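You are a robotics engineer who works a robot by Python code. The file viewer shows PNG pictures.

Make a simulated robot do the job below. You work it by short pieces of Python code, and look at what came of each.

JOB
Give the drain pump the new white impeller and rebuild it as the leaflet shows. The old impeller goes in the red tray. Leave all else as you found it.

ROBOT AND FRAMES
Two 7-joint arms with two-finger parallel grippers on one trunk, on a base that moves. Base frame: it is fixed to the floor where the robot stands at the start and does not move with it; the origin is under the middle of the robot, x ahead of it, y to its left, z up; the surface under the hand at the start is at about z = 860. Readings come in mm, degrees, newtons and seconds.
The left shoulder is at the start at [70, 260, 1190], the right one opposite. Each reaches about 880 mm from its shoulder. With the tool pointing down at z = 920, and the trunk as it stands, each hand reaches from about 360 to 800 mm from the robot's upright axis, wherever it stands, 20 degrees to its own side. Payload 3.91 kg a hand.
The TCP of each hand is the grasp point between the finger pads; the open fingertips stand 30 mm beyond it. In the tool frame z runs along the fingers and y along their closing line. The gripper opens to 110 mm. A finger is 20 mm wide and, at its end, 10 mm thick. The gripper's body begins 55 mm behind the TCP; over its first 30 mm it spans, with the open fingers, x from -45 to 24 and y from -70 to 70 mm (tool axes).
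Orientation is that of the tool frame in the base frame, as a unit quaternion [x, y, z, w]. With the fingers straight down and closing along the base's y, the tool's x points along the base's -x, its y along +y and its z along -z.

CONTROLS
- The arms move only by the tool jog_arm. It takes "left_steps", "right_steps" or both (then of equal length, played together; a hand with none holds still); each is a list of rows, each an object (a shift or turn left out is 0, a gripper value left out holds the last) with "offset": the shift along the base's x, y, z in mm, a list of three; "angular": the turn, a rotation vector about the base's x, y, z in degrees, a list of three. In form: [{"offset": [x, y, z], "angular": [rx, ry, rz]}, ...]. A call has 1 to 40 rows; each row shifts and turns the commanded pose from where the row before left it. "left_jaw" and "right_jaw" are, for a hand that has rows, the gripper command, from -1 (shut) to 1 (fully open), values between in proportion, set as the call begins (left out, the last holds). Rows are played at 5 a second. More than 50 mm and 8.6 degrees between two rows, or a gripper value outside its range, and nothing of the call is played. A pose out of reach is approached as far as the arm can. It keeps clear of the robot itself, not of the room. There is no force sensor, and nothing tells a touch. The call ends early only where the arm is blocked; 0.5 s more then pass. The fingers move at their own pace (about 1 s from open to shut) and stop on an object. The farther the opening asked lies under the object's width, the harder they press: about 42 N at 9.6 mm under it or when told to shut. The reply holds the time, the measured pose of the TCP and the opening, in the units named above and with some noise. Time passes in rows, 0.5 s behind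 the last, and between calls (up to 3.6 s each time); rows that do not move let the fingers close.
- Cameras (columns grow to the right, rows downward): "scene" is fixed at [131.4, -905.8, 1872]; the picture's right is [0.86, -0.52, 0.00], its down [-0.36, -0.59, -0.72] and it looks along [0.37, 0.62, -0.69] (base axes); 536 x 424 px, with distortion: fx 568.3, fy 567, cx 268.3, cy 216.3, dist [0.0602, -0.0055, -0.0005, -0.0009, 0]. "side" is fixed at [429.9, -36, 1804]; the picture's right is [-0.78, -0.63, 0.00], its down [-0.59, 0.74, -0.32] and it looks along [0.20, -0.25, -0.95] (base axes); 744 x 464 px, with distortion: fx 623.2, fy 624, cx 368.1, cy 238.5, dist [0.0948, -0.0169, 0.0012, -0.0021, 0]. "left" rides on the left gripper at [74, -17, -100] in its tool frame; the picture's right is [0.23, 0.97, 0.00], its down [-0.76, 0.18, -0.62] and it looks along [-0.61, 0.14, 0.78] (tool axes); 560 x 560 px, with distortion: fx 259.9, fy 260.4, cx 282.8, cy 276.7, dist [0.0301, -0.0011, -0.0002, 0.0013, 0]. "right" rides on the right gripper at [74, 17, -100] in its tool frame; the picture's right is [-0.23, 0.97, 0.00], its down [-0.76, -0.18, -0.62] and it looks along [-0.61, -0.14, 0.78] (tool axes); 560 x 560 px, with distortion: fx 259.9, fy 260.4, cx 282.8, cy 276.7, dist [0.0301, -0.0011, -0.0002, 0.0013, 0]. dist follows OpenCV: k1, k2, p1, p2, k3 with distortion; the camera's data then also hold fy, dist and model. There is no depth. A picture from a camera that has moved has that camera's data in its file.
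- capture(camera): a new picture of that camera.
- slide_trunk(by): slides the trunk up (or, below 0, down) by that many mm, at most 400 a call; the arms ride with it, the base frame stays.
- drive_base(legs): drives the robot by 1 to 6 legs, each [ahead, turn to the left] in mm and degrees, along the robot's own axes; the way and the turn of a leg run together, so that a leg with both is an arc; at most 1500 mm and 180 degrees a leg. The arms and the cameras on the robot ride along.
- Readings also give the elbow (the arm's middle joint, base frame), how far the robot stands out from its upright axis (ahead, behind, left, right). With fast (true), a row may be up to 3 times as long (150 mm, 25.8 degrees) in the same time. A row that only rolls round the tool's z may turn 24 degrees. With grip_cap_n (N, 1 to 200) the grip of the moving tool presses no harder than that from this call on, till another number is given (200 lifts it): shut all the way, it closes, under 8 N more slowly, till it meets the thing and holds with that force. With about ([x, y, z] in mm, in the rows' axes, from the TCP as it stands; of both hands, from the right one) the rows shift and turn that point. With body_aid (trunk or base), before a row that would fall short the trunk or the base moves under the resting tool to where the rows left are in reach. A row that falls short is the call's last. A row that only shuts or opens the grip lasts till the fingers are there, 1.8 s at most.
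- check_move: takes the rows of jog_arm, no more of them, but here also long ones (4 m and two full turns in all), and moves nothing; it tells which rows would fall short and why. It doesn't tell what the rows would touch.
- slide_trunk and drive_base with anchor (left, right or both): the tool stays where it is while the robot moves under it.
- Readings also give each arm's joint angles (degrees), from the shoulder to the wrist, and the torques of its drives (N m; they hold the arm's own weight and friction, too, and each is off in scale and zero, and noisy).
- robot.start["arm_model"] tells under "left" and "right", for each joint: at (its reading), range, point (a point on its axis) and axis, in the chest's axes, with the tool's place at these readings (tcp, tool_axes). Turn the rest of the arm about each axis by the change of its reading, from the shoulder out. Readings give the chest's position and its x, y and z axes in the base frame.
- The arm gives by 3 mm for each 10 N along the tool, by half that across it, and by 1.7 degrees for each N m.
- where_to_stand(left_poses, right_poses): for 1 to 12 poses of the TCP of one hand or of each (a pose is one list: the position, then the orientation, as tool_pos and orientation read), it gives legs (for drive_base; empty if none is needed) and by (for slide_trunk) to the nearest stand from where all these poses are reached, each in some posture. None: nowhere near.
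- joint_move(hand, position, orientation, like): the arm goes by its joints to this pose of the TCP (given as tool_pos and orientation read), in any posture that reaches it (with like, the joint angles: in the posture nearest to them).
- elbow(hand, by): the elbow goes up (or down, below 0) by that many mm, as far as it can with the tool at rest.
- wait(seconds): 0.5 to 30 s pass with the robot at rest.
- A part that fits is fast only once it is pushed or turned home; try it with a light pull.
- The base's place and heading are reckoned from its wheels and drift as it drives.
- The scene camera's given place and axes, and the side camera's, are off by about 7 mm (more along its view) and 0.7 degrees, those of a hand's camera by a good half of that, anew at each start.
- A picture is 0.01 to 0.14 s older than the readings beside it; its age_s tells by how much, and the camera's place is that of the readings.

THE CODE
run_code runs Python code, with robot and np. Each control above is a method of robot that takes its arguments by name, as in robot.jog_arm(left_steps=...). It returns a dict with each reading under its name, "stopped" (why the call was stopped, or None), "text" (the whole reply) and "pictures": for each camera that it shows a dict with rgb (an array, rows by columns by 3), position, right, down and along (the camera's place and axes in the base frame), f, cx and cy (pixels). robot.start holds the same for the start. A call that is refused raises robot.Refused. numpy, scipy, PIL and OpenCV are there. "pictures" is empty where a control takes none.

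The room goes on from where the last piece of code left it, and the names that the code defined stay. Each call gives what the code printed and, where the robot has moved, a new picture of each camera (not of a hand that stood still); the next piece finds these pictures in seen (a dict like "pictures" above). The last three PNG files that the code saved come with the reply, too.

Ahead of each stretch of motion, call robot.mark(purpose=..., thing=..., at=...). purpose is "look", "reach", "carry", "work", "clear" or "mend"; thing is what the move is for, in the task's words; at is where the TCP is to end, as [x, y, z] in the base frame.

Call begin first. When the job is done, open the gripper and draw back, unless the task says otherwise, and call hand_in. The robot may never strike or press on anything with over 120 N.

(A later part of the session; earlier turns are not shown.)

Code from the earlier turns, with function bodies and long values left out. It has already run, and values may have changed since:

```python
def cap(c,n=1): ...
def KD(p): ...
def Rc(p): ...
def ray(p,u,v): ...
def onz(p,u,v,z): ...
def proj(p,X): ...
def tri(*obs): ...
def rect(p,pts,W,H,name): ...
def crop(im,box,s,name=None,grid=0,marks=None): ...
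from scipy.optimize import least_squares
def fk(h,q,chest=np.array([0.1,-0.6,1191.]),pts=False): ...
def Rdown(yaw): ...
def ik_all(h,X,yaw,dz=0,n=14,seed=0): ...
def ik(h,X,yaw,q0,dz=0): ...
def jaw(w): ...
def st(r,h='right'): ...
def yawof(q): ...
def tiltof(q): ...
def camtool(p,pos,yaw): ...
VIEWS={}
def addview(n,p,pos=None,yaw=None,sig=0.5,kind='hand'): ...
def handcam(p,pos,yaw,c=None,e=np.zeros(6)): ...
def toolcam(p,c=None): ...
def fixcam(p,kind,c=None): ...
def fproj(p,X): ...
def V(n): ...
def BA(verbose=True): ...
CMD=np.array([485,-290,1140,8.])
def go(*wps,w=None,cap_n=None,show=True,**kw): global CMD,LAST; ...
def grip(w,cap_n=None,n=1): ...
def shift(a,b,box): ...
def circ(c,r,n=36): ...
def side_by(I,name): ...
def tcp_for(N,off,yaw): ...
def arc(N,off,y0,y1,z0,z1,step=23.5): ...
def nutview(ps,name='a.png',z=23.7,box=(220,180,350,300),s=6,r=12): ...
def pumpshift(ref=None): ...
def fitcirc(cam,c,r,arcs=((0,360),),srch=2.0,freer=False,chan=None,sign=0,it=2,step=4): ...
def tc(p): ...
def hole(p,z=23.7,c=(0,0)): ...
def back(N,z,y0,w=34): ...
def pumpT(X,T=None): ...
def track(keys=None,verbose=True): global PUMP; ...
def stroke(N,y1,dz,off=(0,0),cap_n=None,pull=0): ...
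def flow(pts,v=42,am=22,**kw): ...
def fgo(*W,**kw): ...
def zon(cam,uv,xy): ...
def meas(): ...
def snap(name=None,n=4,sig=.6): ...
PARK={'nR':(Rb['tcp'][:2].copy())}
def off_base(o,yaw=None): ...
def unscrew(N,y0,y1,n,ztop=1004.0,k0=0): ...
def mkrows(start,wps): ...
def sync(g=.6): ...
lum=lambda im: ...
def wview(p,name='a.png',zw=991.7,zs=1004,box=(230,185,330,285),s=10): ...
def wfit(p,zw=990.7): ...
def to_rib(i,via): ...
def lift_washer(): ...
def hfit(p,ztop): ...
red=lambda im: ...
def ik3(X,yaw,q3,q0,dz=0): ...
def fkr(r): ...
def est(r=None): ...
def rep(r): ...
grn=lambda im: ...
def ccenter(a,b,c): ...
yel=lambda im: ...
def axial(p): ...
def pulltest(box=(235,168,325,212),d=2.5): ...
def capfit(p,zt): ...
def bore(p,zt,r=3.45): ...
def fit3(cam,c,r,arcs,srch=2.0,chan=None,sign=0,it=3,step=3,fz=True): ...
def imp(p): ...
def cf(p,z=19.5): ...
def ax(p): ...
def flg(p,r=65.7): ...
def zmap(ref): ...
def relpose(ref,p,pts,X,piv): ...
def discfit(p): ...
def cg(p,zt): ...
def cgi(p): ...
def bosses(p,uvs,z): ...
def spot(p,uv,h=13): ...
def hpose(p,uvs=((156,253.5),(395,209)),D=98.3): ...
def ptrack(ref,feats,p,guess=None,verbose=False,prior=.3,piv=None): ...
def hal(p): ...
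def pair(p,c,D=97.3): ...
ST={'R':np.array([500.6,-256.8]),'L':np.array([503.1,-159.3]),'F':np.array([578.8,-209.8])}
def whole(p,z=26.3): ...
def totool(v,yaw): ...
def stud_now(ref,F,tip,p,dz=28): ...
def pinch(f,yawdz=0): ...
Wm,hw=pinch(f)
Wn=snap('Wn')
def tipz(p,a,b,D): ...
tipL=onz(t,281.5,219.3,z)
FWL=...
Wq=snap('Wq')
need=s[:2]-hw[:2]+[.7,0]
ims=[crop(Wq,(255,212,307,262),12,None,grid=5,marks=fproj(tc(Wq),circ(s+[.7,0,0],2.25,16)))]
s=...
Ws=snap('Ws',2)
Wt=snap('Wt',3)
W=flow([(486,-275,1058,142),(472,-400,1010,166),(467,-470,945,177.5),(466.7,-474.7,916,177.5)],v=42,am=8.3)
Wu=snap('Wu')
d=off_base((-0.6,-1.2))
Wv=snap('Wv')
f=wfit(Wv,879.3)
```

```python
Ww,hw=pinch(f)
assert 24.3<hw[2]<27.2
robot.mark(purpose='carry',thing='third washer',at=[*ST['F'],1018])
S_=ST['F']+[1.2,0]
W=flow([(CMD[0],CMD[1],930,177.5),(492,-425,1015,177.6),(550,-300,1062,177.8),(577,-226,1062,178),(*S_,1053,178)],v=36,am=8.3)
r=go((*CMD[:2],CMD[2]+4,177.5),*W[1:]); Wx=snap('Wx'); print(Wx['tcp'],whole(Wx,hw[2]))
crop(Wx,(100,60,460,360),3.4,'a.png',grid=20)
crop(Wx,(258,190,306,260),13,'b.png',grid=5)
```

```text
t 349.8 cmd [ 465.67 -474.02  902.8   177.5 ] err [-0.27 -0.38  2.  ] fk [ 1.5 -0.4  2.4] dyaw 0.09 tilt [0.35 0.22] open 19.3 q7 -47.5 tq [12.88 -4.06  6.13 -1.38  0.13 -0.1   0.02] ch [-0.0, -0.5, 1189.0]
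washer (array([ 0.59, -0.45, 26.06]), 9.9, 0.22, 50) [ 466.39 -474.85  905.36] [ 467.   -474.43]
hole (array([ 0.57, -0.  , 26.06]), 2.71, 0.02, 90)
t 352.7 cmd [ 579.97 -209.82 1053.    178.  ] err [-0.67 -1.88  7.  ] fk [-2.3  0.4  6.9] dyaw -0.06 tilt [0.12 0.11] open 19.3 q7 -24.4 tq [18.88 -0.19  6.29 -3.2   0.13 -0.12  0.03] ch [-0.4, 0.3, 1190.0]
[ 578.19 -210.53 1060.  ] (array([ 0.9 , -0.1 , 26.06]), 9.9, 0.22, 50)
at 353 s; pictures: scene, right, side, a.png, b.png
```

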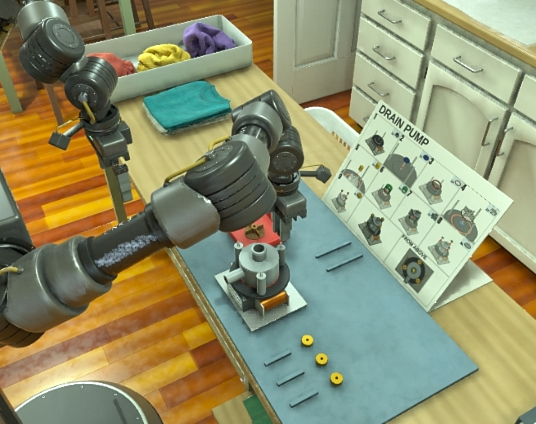

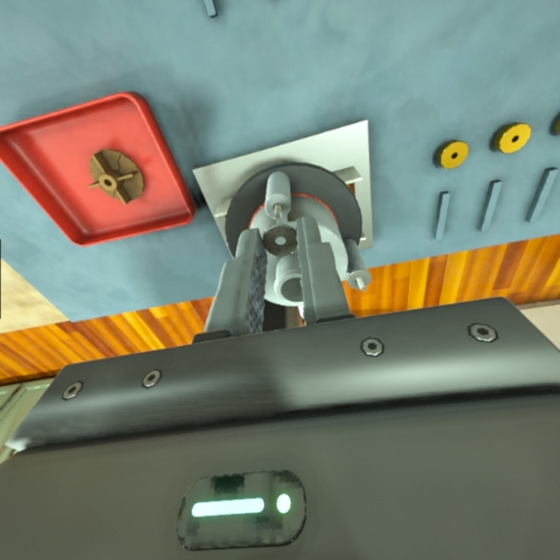

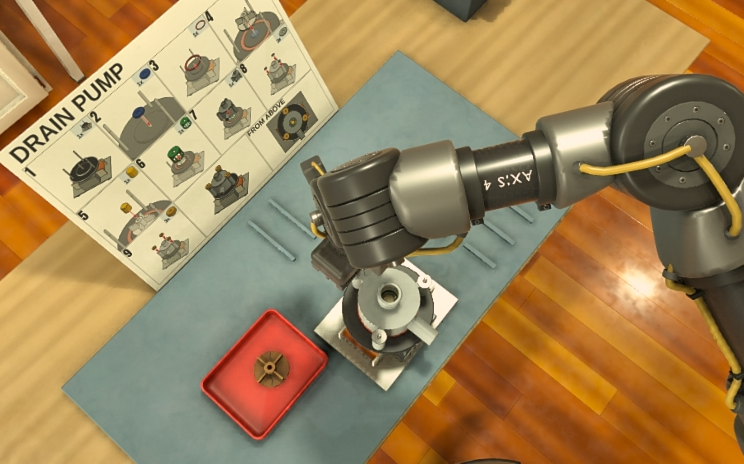

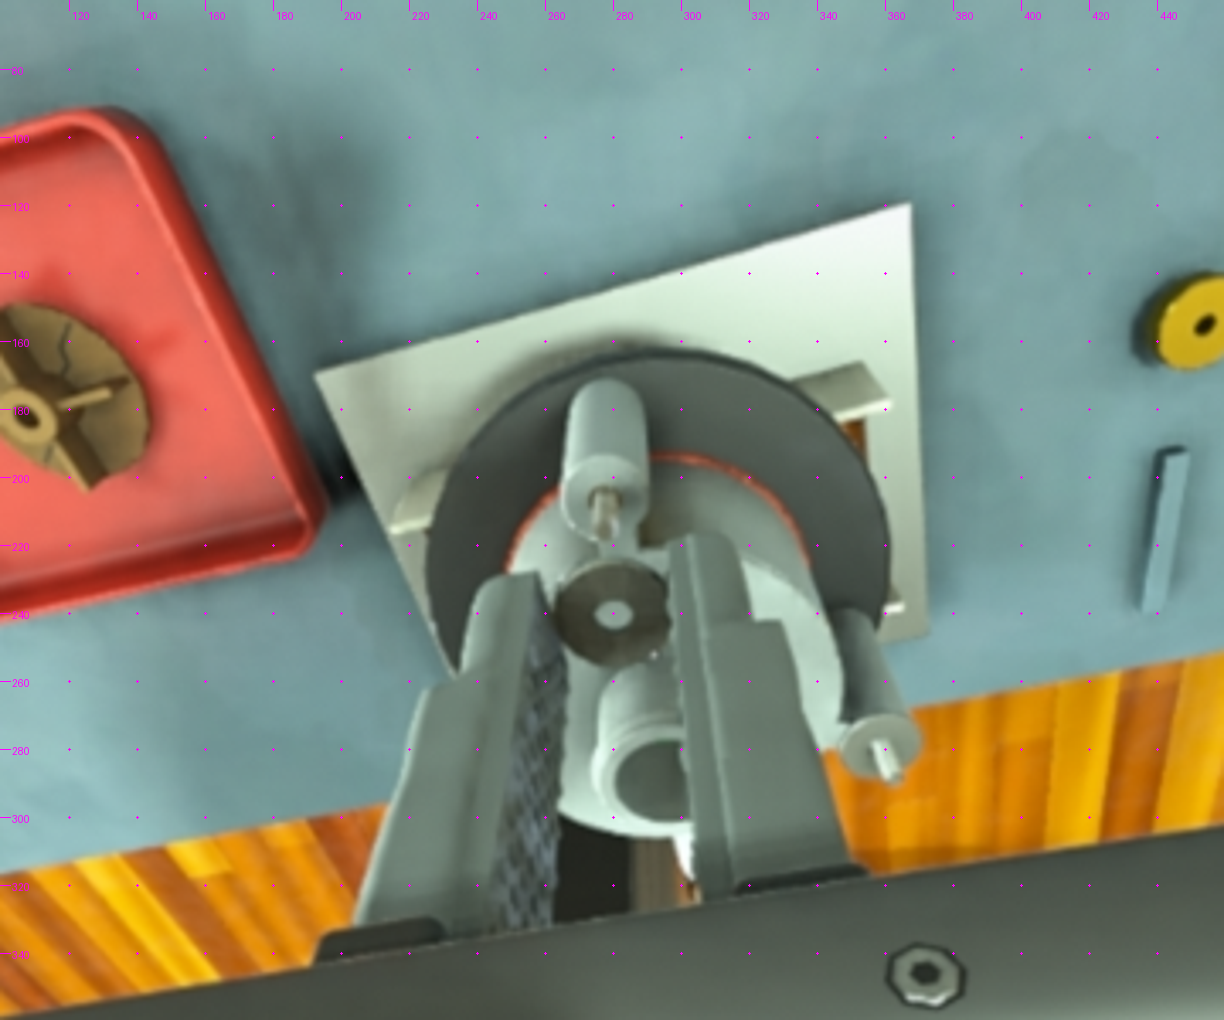

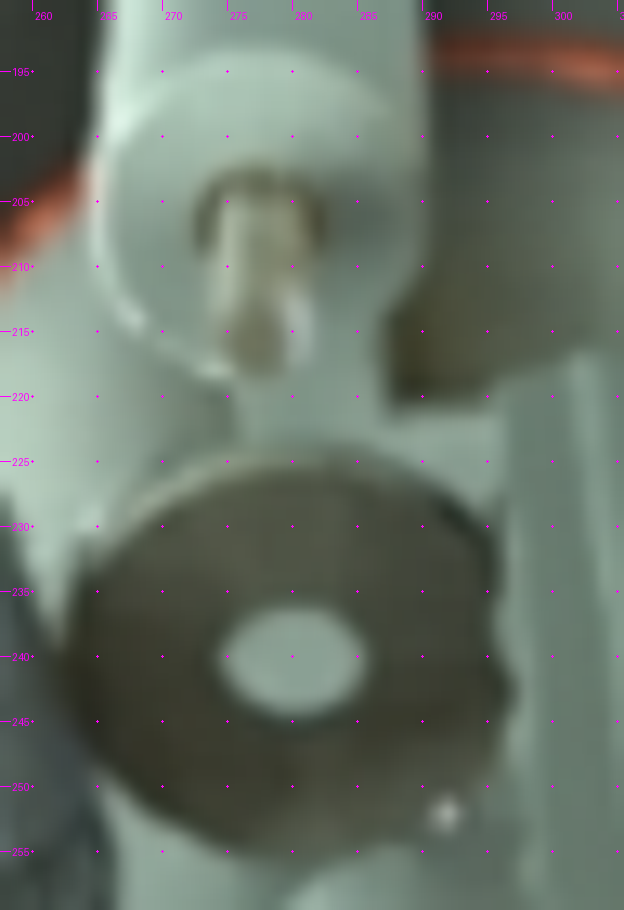

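```python
t=tc(Wx); ff=fit3(t,[-53,-2,Wx['tcp'][2]-935.2],65.7,((-85,60),),srch=3.5); print(ff,ff[0][2]+935.2)
z=(Wx['tcp'][2]+ff[0][2]+935.2)/2-1003.3
tipF=onz(t,277.6,216.0,z); print(tipF,onz(t,277.5,206.5,z+14.6))
FWF=[((193.5,170.5),874,5),((366.5,120.5),874,5),((215.5,214),915,4),((360,178),915,5),((353,167),900,4),((277.5,173),940,6),((265.5,200),988,5),((289,196),988,5),((277.5,205),988,4),((361,286),1000,5),((364,238),915,4),((453,155),884,8),((108,183),895,8)]
d=off_base(.8*(tipF[:2]-hw[:2])); dz=hw[2]+2.3+6-tipF[2]
r=go((CMD[0]+d[0],CMD[1]+d[1],CMD[2]+dz,178,9)); Wy=snap('Wy'); s=stud_now(Wx,FWF,tipF,Wy); print('need',s[:2]-hw[:2],'gap',s[2]-hw[2]-2.3)
crop(Wy,(255,202,307,262),13,'b.png',grid=5,marks=fproj(tc(Wy),np.r_[circ(s,2.25,16),circ(s+[0,0,14.6],3.25,16)]))
```

```text
(array([-51.39,  -0.31, 126.16]), 0.21, 49) 1061.3600000000001
[ 1.17 -1.74 57.38] [ 1.38 -1.97 71.98]
t 353.9 cmd [ 580.47 -208.42 1030.    178.  ] err [-0.17  0.32  4.  ] fk [-1.4  0.6  4.2] dyaw -0.06 tilt [0.23 0.11] open 19.3 q7 -22.8 tq [19.26  0.08  5.9  -2.82 -0.02 -0.07  0.  ] ch [-0.4, 0.5, 1190.2]
stud in tool [-0.35  0.07 32.53] (array([  1.59,   1.76, -24.85,   0.09,   0.04,   0.01]), 11, np.float64(0.1))
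need [-0.92  0.08] gap 4.163723324672422
at 354 s; pictures: scene, right, side, b.png
```

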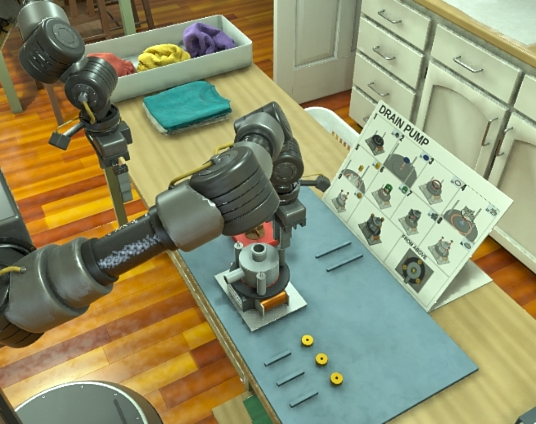

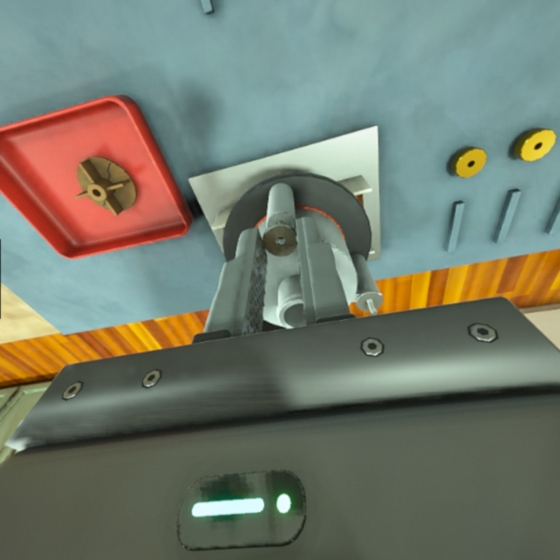

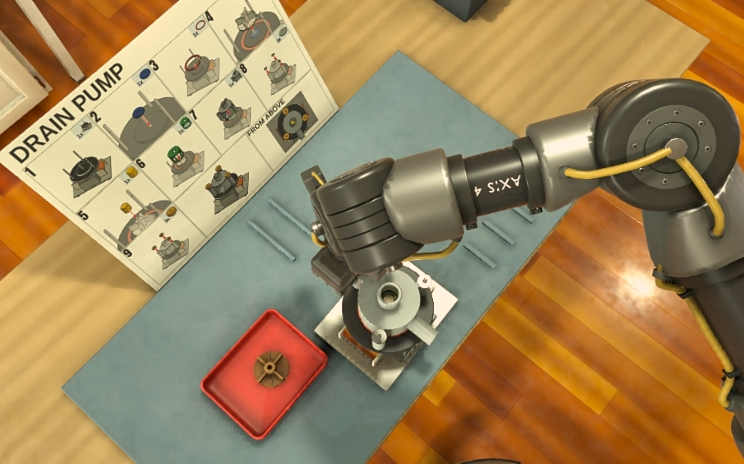

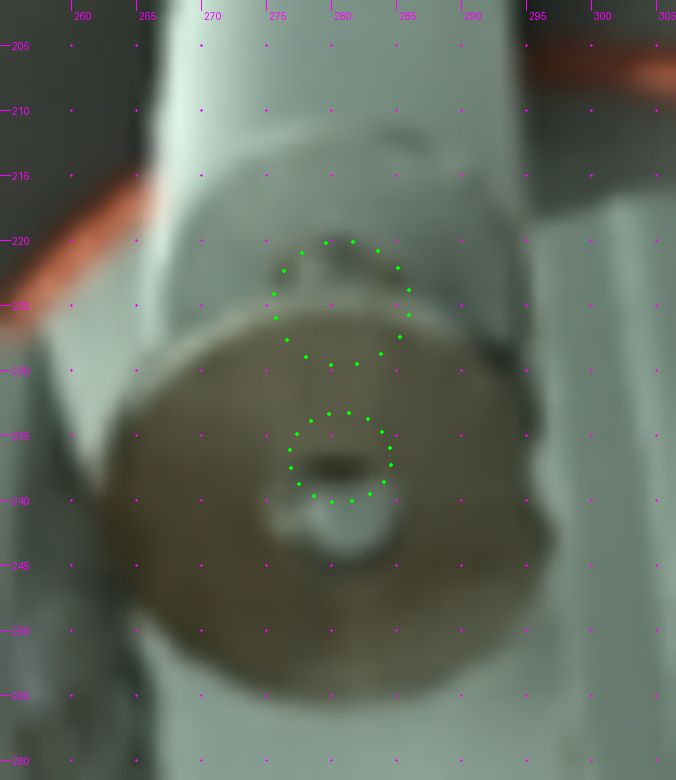

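```python
d=off_base((-0.4,0.05))
r=go((CMD[0]+d[0],CMD[1]+d[1],CMD[2]-3.3,178)); Wz=snap('Wz'); s=stud_now(Wx,FWF,tipF,Wz); print('need',s[:2]-hw[:2],'gap',s[2]-hw[2]-2.3)
crop(Wz,(255,212,307,262),14,'b.png',grid=5,marks=fproj(tc(Wz),np.r_[circ(s,2.25,16),circ(s+[0,0,14.6],3.25,16)]))
```

```text
t 355.3 cmd [ 580.07 -208.42 1026.7   178.  ] err [-0.07 -2.38  3.4 ] fk [-0.8  0.2  3.9] dyaw -0.06 tilt [0.23 0.11] open 19.3 q7 -22.8 tq [19.13 -0.54  5.52 -2.8   0.11 -0.16  0.04] ch [-0.5, 0.7, 1190.2]
stud in tool [-0.4  -0.59 28.41] (array([  1.61,   1.09, -28.97,   0.04,   0.01,   0.01]), 10, np.float64(0.16))
need [-0.96 -0.59] gap 0.0437233246724249
at 355 s; pictures: scene, right, side, b.png
```

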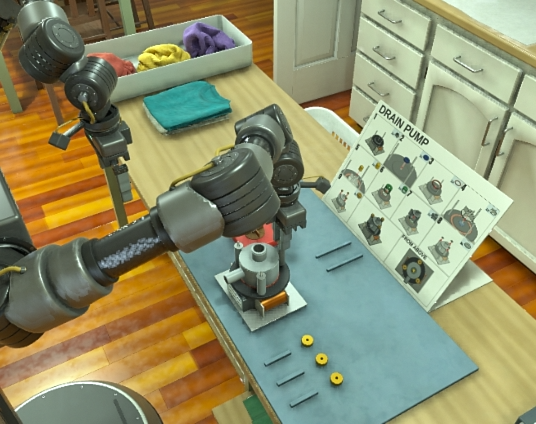

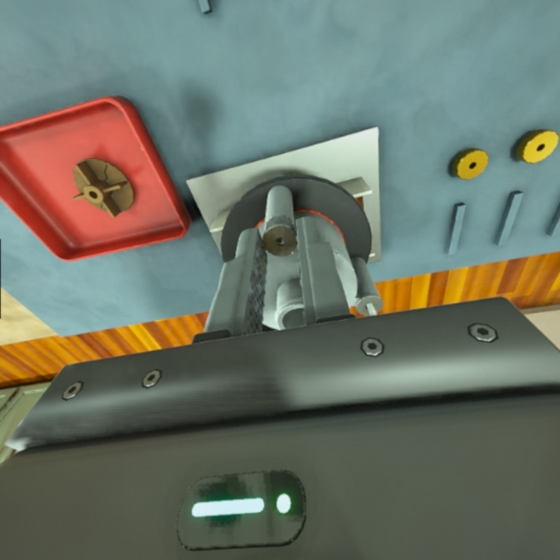

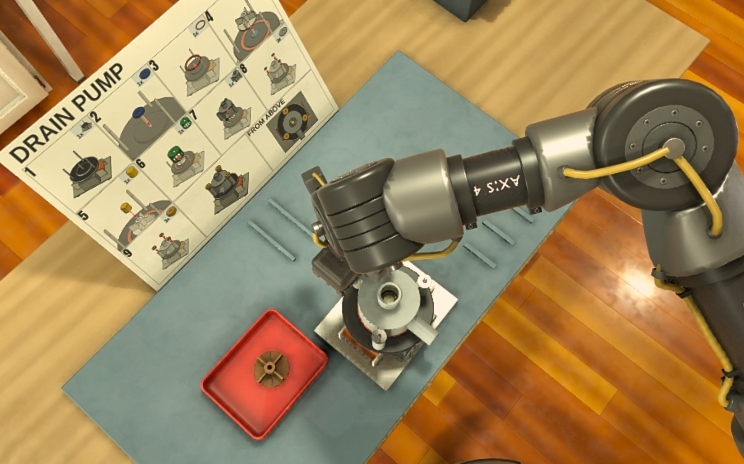

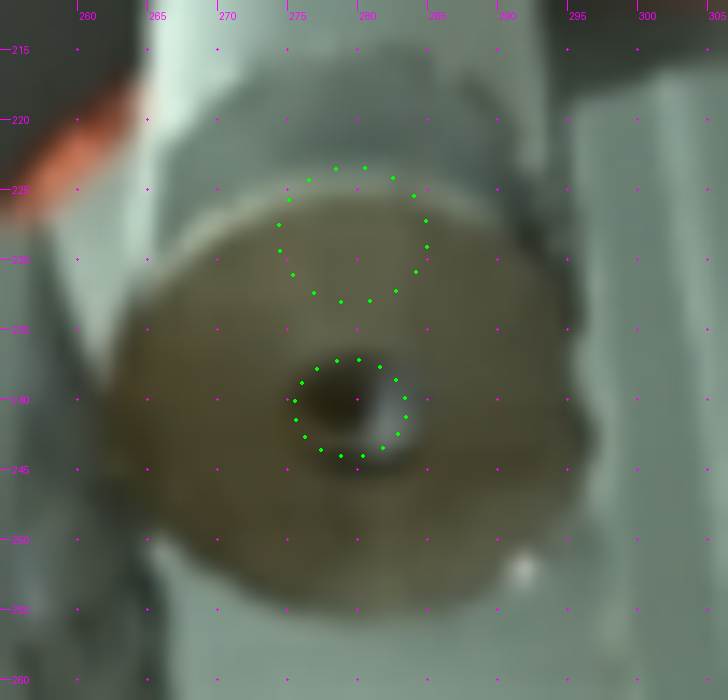

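```python
d=off_base((-0.7,-0.4))
r=go((CMD[0]+d[0],CMD[1]+d[1],CMD[2]+.2,178)); W1=snap('WA'); s=stud_now(Wx,FWF,tipF,W1); need=s[:2]-hw[:2]; print('need',need,'gap',s[2]-hw[2]-2.3)
ims=[crop(W1,(255,212,307,262),12,None,grid=5,marks=fproj(tc(W1),circ(s,2.25,16)))]
if np.linalg.norm(need)<.5:
    r=go((CMD[0],CMD[1],CMD[2]-4.5,178,2.3)); W2=snap('WB'); s=stud_now(Wx,FWF,tipF,W2)
    ims.append(crop(W2,(255,212,307,262),12,None,grid=5,marks=fproj(tc(W2),circ(s,2.25,16))))
side_by(ims,'b.png')
```

```text
t 355.9 cmd [ 579.37 -208.02 1026.9   178.  ] err [-0.97 -0.18  2.9 ] fk [-0.7  0.5  3.6] dyaw -0.06 tilt [0.23 0.11] open 19.3 q7 -22.5 tq [18.38  0.09  5.91 -2.7   0.06 -0.13  0.01] ch [-0.4, 0.6, 1190.2]
stud in tool [ 0.2   0.17 28.14] (array([  1.04,   1.87, -29.24,   0.13,  -0.03,  -0.01]), 10, np.float64(0.09))
need [-0.36  0.17] gap -0.22627667532757467
t 356.7 cmd [ 579.37 -208.02 1022.4   178.  ] err [-1.17 -1.38  3.1 ] fk [-1.  -0.4  3.3] dyaw -0.06 tilt [0.23 0.11] open 19.3 q7 -22.4 tq [18.37 -0.71  5.93 -3.39  0.14 -0.11  0.04] ch [-0.4, 0.7, 1190.2]
stud in tool [ 0.93 -0.62 24.11] (array([  0.28,   1.11, -33.27,   0.11,  -0.07,   0.02]), 10, np.float64(0.13))
at 357 s; pictures: scene, right, side, b.png
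```

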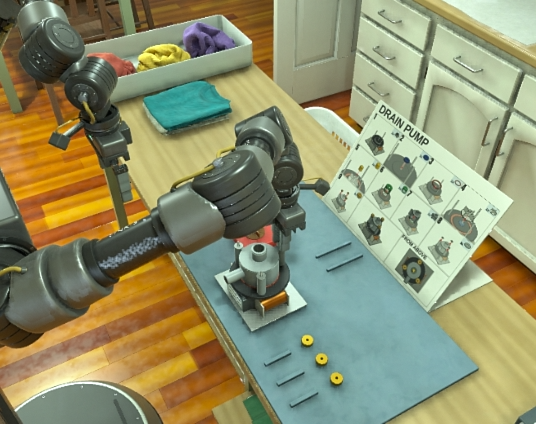

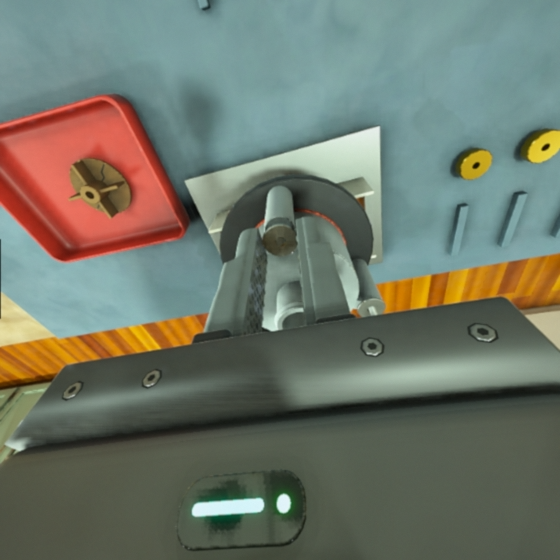

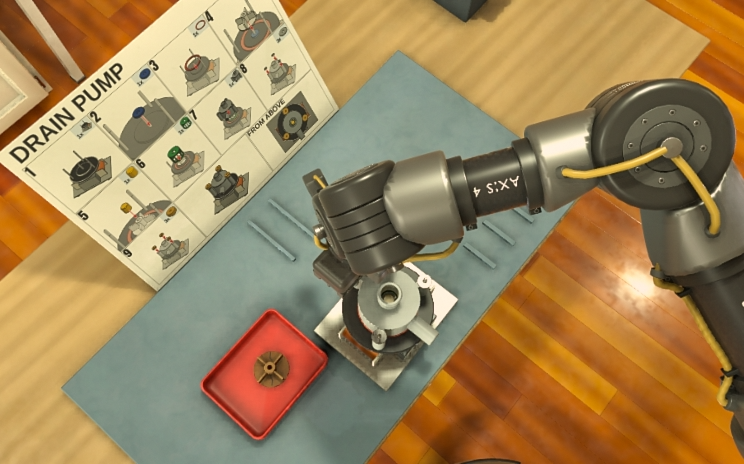

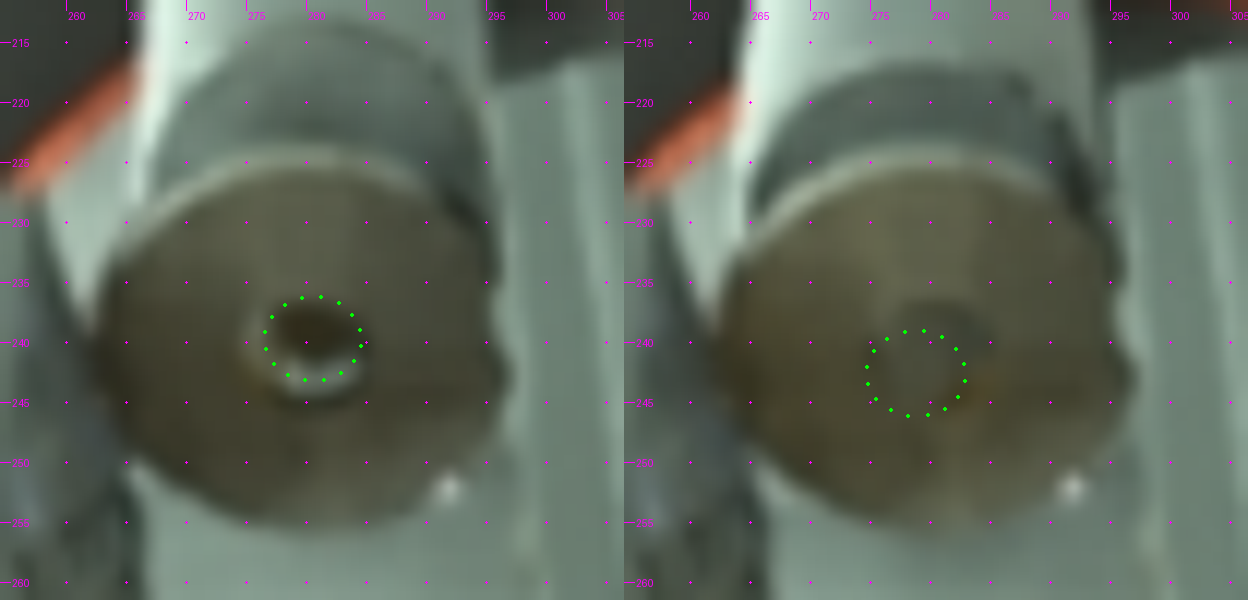

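```python
d=off_base((0.2,-0.3))
r=go((CMD[0]+d[0],CMD[1]+d[1],CMD[2]-9,178,3.1)); W3=snap('WC',2)
robot.mark(purpose='clear',thing='third washer',at=[*ST['F'],1045])
r=go(tuple(CMD),w=36,cap_n=200); W4=snap('WD',3)
side_by([crop(p,(245,205,317,275),9) for p in (W3,W4)],'a.png')
go(*flow([(CMD[0],CMD[1],1034,178),(CMD[0]+2,CMD[1]-14,1047,178.2)],v=42,am=8.3)[:-1],show=False)
print(PARK)
robot.mark(purpose='reach',thing='first thumb nut',at=[541.8,-375,907])
W=flow([(572,-290,1040,179),(548,-362,975,180),(542.8,-374.5,945,180),(542.8,-374.5,920,180)],v=42,am=8.3)
r=go(*W); Na=snap('Na'); print(Na['tcp'],hole(Na,Na['tcp'][2]-884))
crop(Na,(220,170,340,290),7,'b.png',grid=10)
```

```text
t 357.7 cmd [ 579.57 -207.72 1013.4   178.  ] err [-1.67 -1.18  3.2 ] fk [-1.3  0.   3.7] dyaw -0.06 tilt [0.23 0.11] open 19.3 q7 -22.0 tq [18.72 -0.31  5.32 -3.07  0.04 -0.13 -0.06] ch [-0.5, 0.6, 1190.2]
t 358.5 cmd [ 579.57 -207.72 1013.4   178.  ] err [-1.37 -1.28  2.7 ] fk [-1.1 -0.8  2.7] dyaw -0.06 tilt [0.12 0.11] open 36.2 q7 -22.1 tq [19.37 -0.69  5.59 -2.68  0.02 -0.05  0.05] ch [-0.4, 0.6, 1190.2]
{'nR': array([ 541.9 , -375.46]), 'nL': array([ 539.61, -426.38]), 'nF': array([ 540.53, -475.94])}
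t 361.0 cmd [ 542.77 -374.52  920.    180.  ] err [-2.27  0.42 -0.5 ] fk [-2.2 -0.3  0.5] dyaw 0.11 tilt [0.11 0.23] open 36.2 q7 -39.1 tq [17.15 -2.7   6.5  -1.06  0.04 -0.25  0.05] ch [-1.1, -0.1, 1189.6]
[ 540.54 -374.38  919.82] (array([-0.22, -0.35, 35.82]), 2.87, 0.06, 90)
at 361 s; pictures: scene, right, side, a.png, b.png
```

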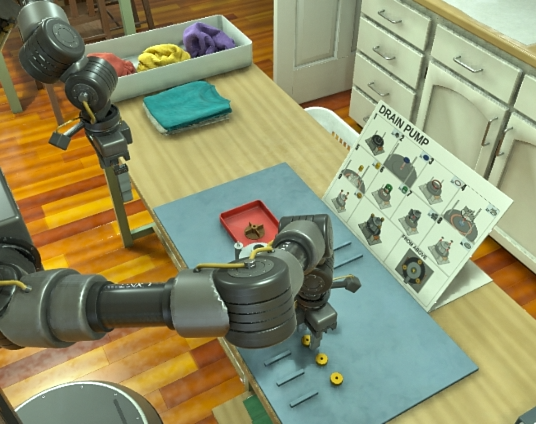

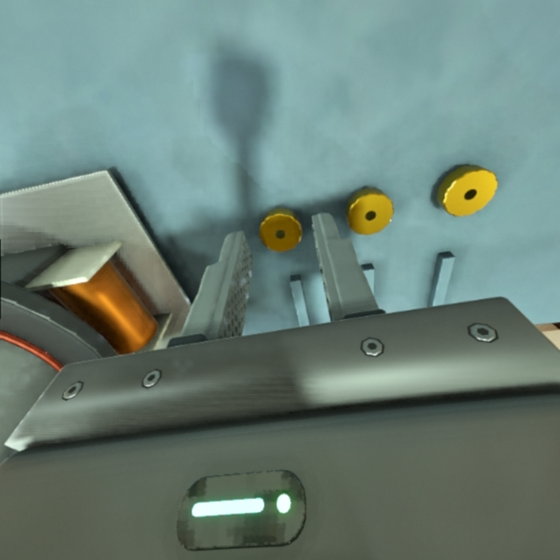

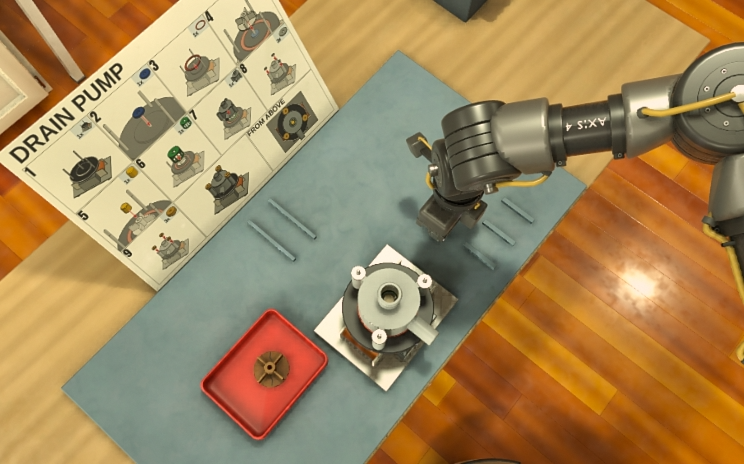

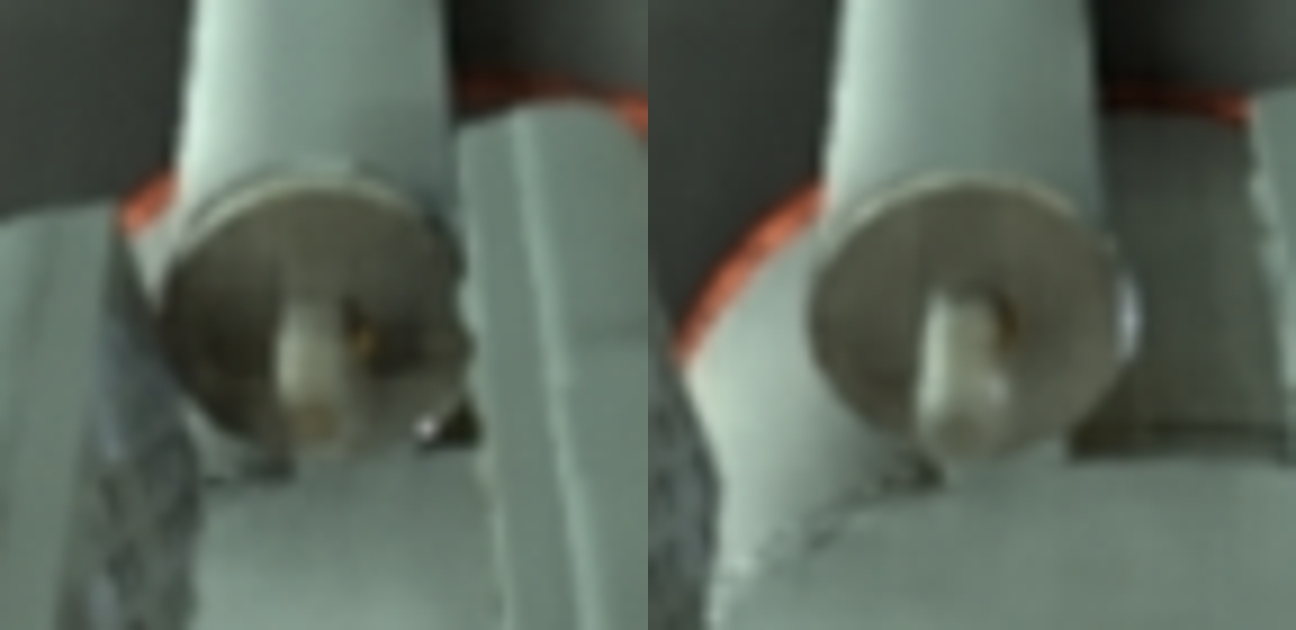

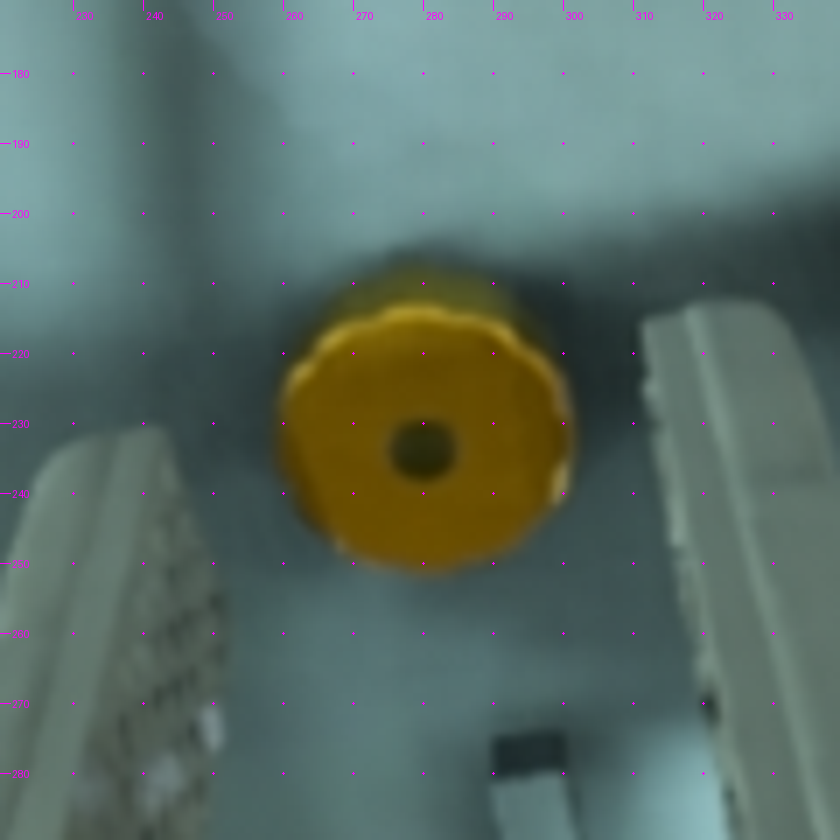

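```python
d=off_base((-0.1,-0.4))
r=go((CMD[0]+d[0],CMD[1]+d[1],CMD[2]-12.6,180,16)); Nb=snap('Nb'); h=hole(Nb,Nb['tcp'][2]-883.6); print(Nb['tcp'],h)
for n in ['R%d'%i for i in range(15)]: print(n,VIEWS[n]['pos'].round(1),round(VIEWS[n]['yaw'],1))
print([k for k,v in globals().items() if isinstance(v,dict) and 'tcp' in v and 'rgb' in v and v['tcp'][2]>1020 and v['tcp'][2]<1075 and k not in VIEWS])
```

```text
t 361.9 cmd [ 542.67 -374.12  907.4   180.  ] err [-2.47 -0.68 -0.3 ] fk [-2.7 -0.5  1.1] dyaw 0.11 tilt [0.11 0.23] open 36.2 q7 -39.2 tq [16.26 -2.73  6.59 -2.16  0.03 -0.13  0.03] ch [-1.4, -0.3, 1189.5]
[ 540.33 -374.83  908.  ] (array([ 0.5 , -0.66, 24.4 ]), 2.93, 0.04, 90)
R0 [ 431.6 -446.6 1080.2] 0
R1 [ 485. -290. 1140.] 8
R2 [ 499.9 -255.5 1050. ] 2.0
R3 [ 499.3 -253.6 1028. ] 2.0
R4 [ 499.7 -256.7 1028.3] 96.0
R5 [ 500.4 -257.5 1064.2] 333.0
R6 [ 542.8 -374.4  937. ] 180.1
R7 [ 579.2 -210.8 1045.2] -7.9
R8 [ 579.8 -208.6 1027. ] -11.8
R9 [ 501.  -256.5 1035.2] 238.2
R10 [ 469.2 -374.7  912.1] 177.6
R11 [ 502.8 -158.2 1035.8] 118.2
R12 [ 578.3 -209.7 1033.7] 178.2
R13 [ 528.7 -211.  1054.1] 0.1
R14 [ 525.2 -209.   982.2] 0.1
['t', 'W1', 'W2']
at 362 s; pictures: scene, right, side
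```

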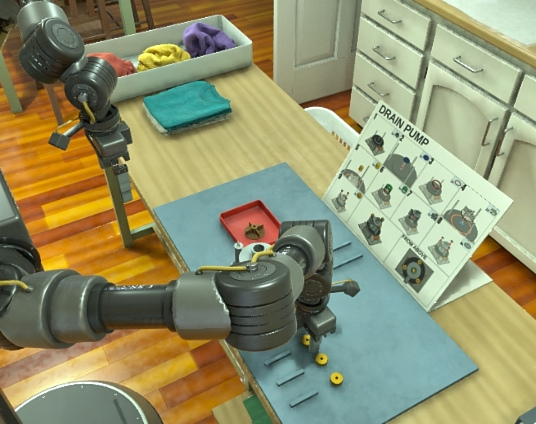

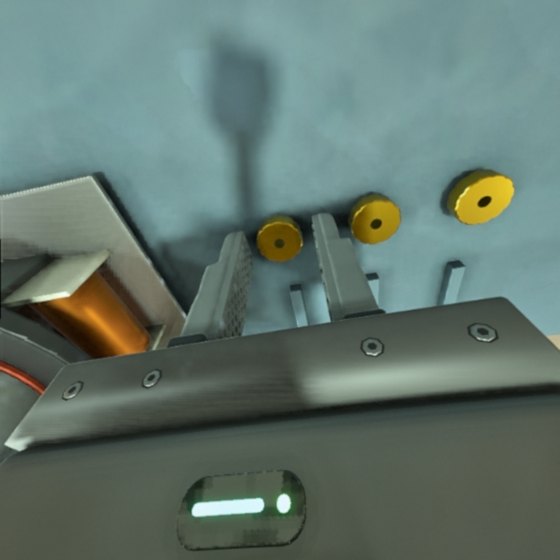

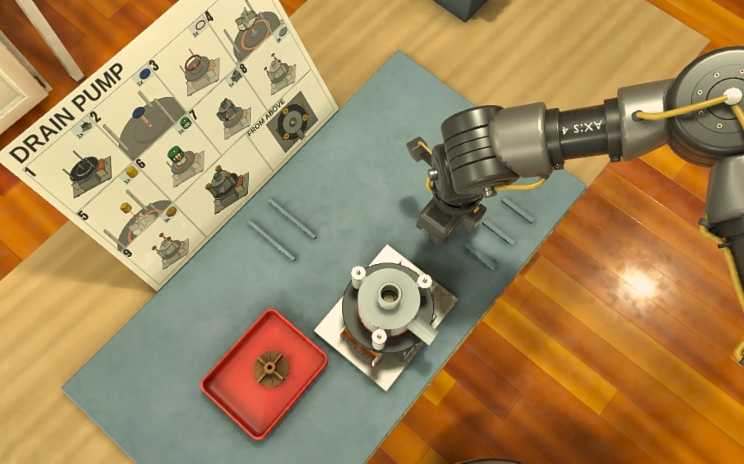

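```python
def gripnut(h,ztop=883.6):
    d=off_base(.7*(h[0][:2]-[0.1,.15])); dz=.7*(23.5-h[0][2])
    r=go((CMD[0]+d[0],CMD[1]+d[1],CMD[2]+dz,CMD[3]),w=0,cap_n=25); assert 21<r['right_opening']<26
    p=snap(); g=hole(p,p['tcp'][2]-ztop); print('nut in hand',g); return p,g[0]
Nc,hn=gripnut(h)
robot.mark(purpose='carry',thing='first thumb nut',at=[*ST['R'],1030])
S_=ST['R']+[1.5,0]
W=flow([(CMD[0],CMD[1],940,183),(533,-352,1020,225),(513,-292,1072,290),(502.5,-261,1076,328),(*S_,1070,333)],v=40,am=22)
r=fgo(*W); Nd=snap('Nd'); print(Nd['tcp'],hole(Nd,hn[2]))
crop(Nd,(100,40,460,340),3.4,'a.png',grid=20)
crop(Nd,(255,180,309,270),11,'b.png',grid=5)
```

```text
t 363.0 cmd [ 542.97 -373.52  906.8   180.  ] err [-0.97  0.12  2.5 ] fk [-1.9 -0.8  2.3] dyaw 0.11 tilt [0.11 0.23] open 22.3 q7 -39.3 tq [16.83 -2.54  5.44 -2.15  0.02 -0.04  0.01] ch [-1.2, -0.3, 1189.5]
nut in hand (array([-0.47,  0.1 , 25.03]), 2.85, 0.06, 90)
t 365.5 cmd [ 502.07 -256.82 1070.    333.  ] err [-1.97 -1.18  2.8 ] fk [-0.5 -1.9  3.1] dyaw 0.04 tilt [-0.42  0.22] open 22.3 q7 -169.1 tq [15.56 -2.73  5.94 -3.78  0.01 -0.1   0.03] ch [0.5, -0.4, 1189.6]
[ 501.76 -258.28 1073.24] (array([-0.41,  0.17, 25.03]), 2.65, 0.04, 90)
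at 365 s; pictures: scene, right, side, a.png, b.png
```

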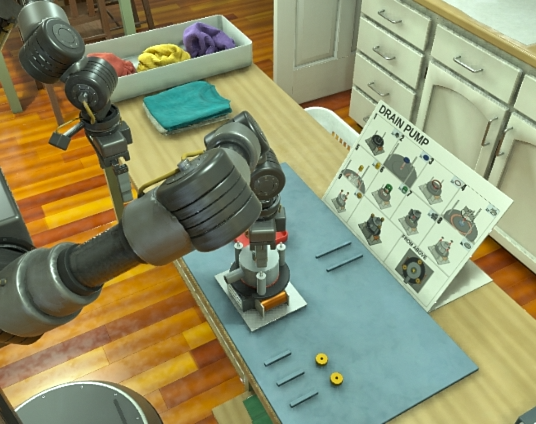

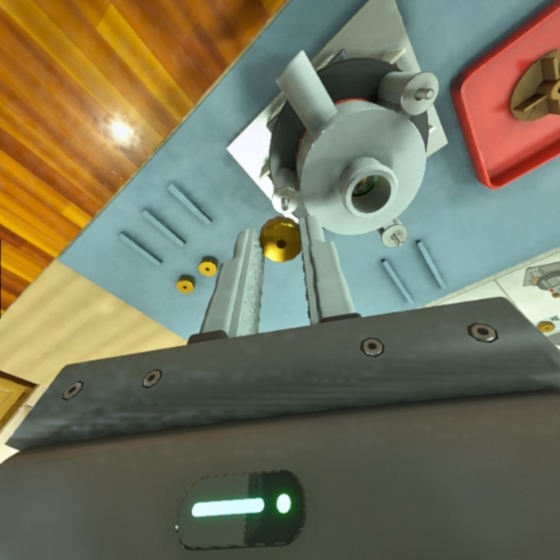

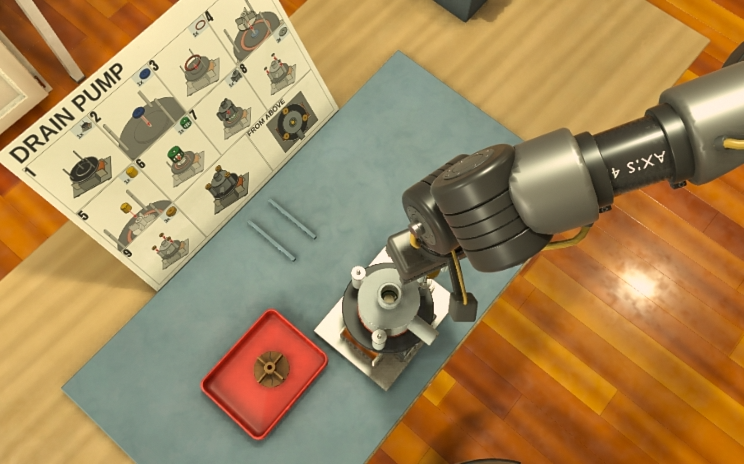

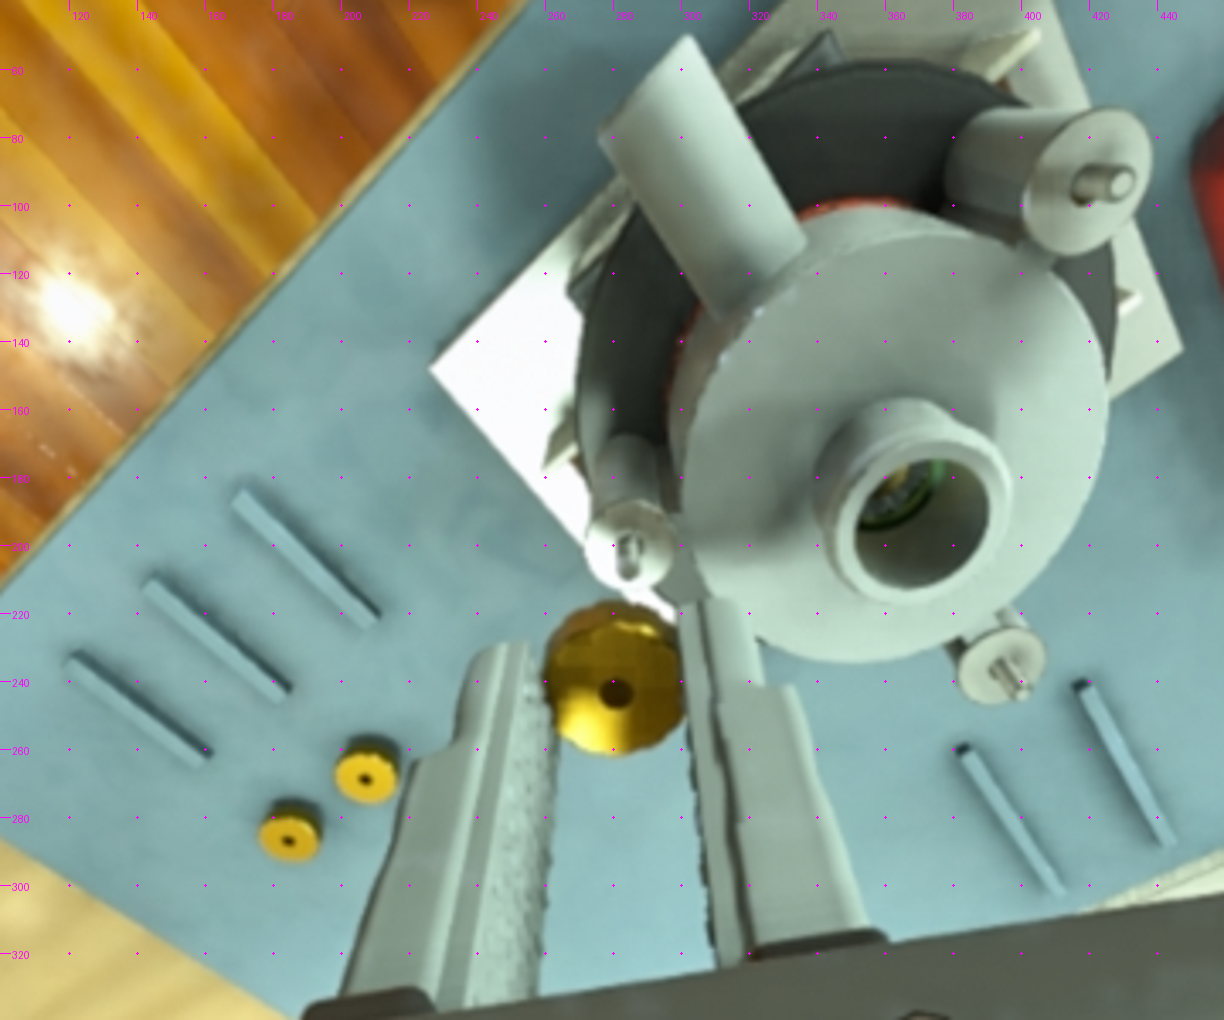

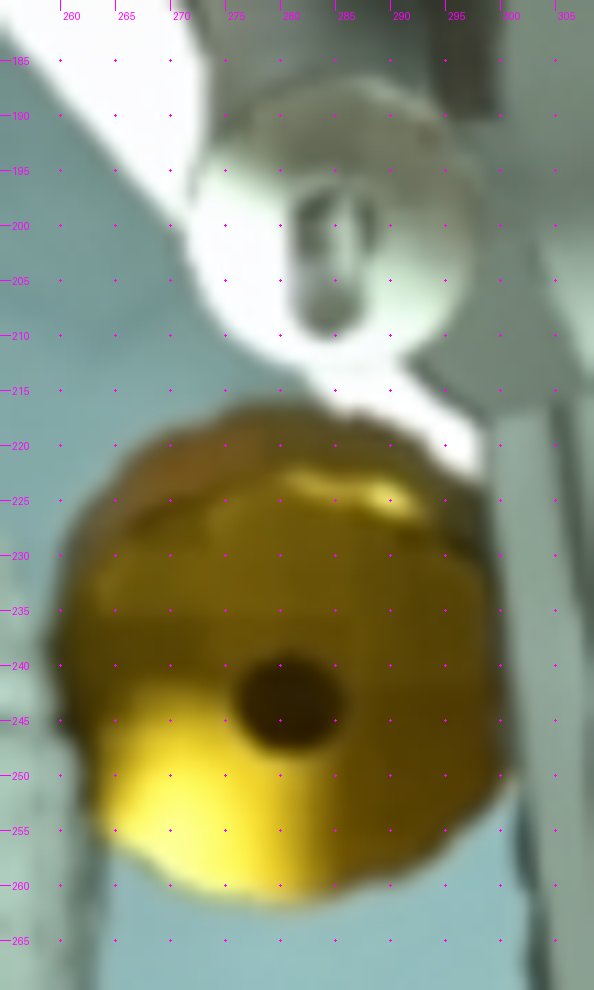

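```python
t=tc(Nd); tips=[(284.3,207.5),(429.3,93.8),(399.5,242.3)]
def tri_z(t,tips,D):
    f=lambda z:[np.linalg.norm(onz(t,*tips[i],z[0])-onz(t,*tips[j],z[0]))-d for (i,j),d in zip(((0,1),(0,2),(1,2)),D)]
    s=least_squares(f,[60.]); return s.x[0],s.fun.round(2)
z,res=tri_z(t,tips,(97.3,91.0,90.6)); print(z,res,Nd['tcp'][2]-1003.3); z=(z+Nd['tcp'][2]-1003.3)/2
tipN=onz(t,*tips[0],z); print(tipN,onz(t,285,200.3,z+12.3))
hn=hole(Nd,24.2)[0]; print(hn)
FNR=[((429.3,93.8),1003.3,5),((399.5,242.3),1000,5),((227,148),874,5),((446,142.5),874,5),((302,52),957,6),((277,80),957,6),((404,50.5),915,5),((343,50),915,4),((260.5,176),915,4),((433,127),915,4),((370,211),1014,7),((352,196),1014,6),((390,186),1014,6),((372,176),1014,6),((421,73),990,6),((402,100),990,6)]
d=off_base(.85*(tipN[:2]-hn[:2])); dz=hn[2]+12.5+4.5-tipN[2]
r=go((CMD[0]+d[0],CMD[1]+d[1],CMD[2]+dz,333,10)); Ne=snap('Ne'); s=stud_now(Nd,FNR,tipN,Ne,37); print('need',s[:2]-hn[:2],'gap',s[2]-hn[2]-12.5)
crop(Ne,(245,185,317,275),10,'b.png',grid=5,marks=fproj(tc(Ne),np.r_[circ(s,2.25,16),circ(s+[0,0,12.3],10,30)]))
```

```text
70.38429723058174 [ 0.76 -0.51 -0.32] 69.93504731519215
[ 0.4   2.6  70.16] [ 0.37  3.19 82.46]
[ 0.07  0.29 24.2 ]
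t 366.4 cmd [ 502.67 -254.92 1041.    333.  ] err [-1.57 -0.68  3.2 ] fk [-1.6  0.3  2.6] dyaw -0.18 tilt [-0.31  0.19] open 22.3 q7 -167.3 tq [15.58 -2.    6.06 -3.02  0.14 -0.12  0.1 ] ch [0.8, -0.3, 1189.6]
stud in tool [-1.67 -0.52 41.11] (array([ -0.43,   3.72, -29.05,  -0.06,   0.06,  -0.2 ]), 14, np.float64(0.14))
need [-1.75 -0.81] gap 4.409672272886954
at 366 s; pictures: scene, right, side, b.png
```

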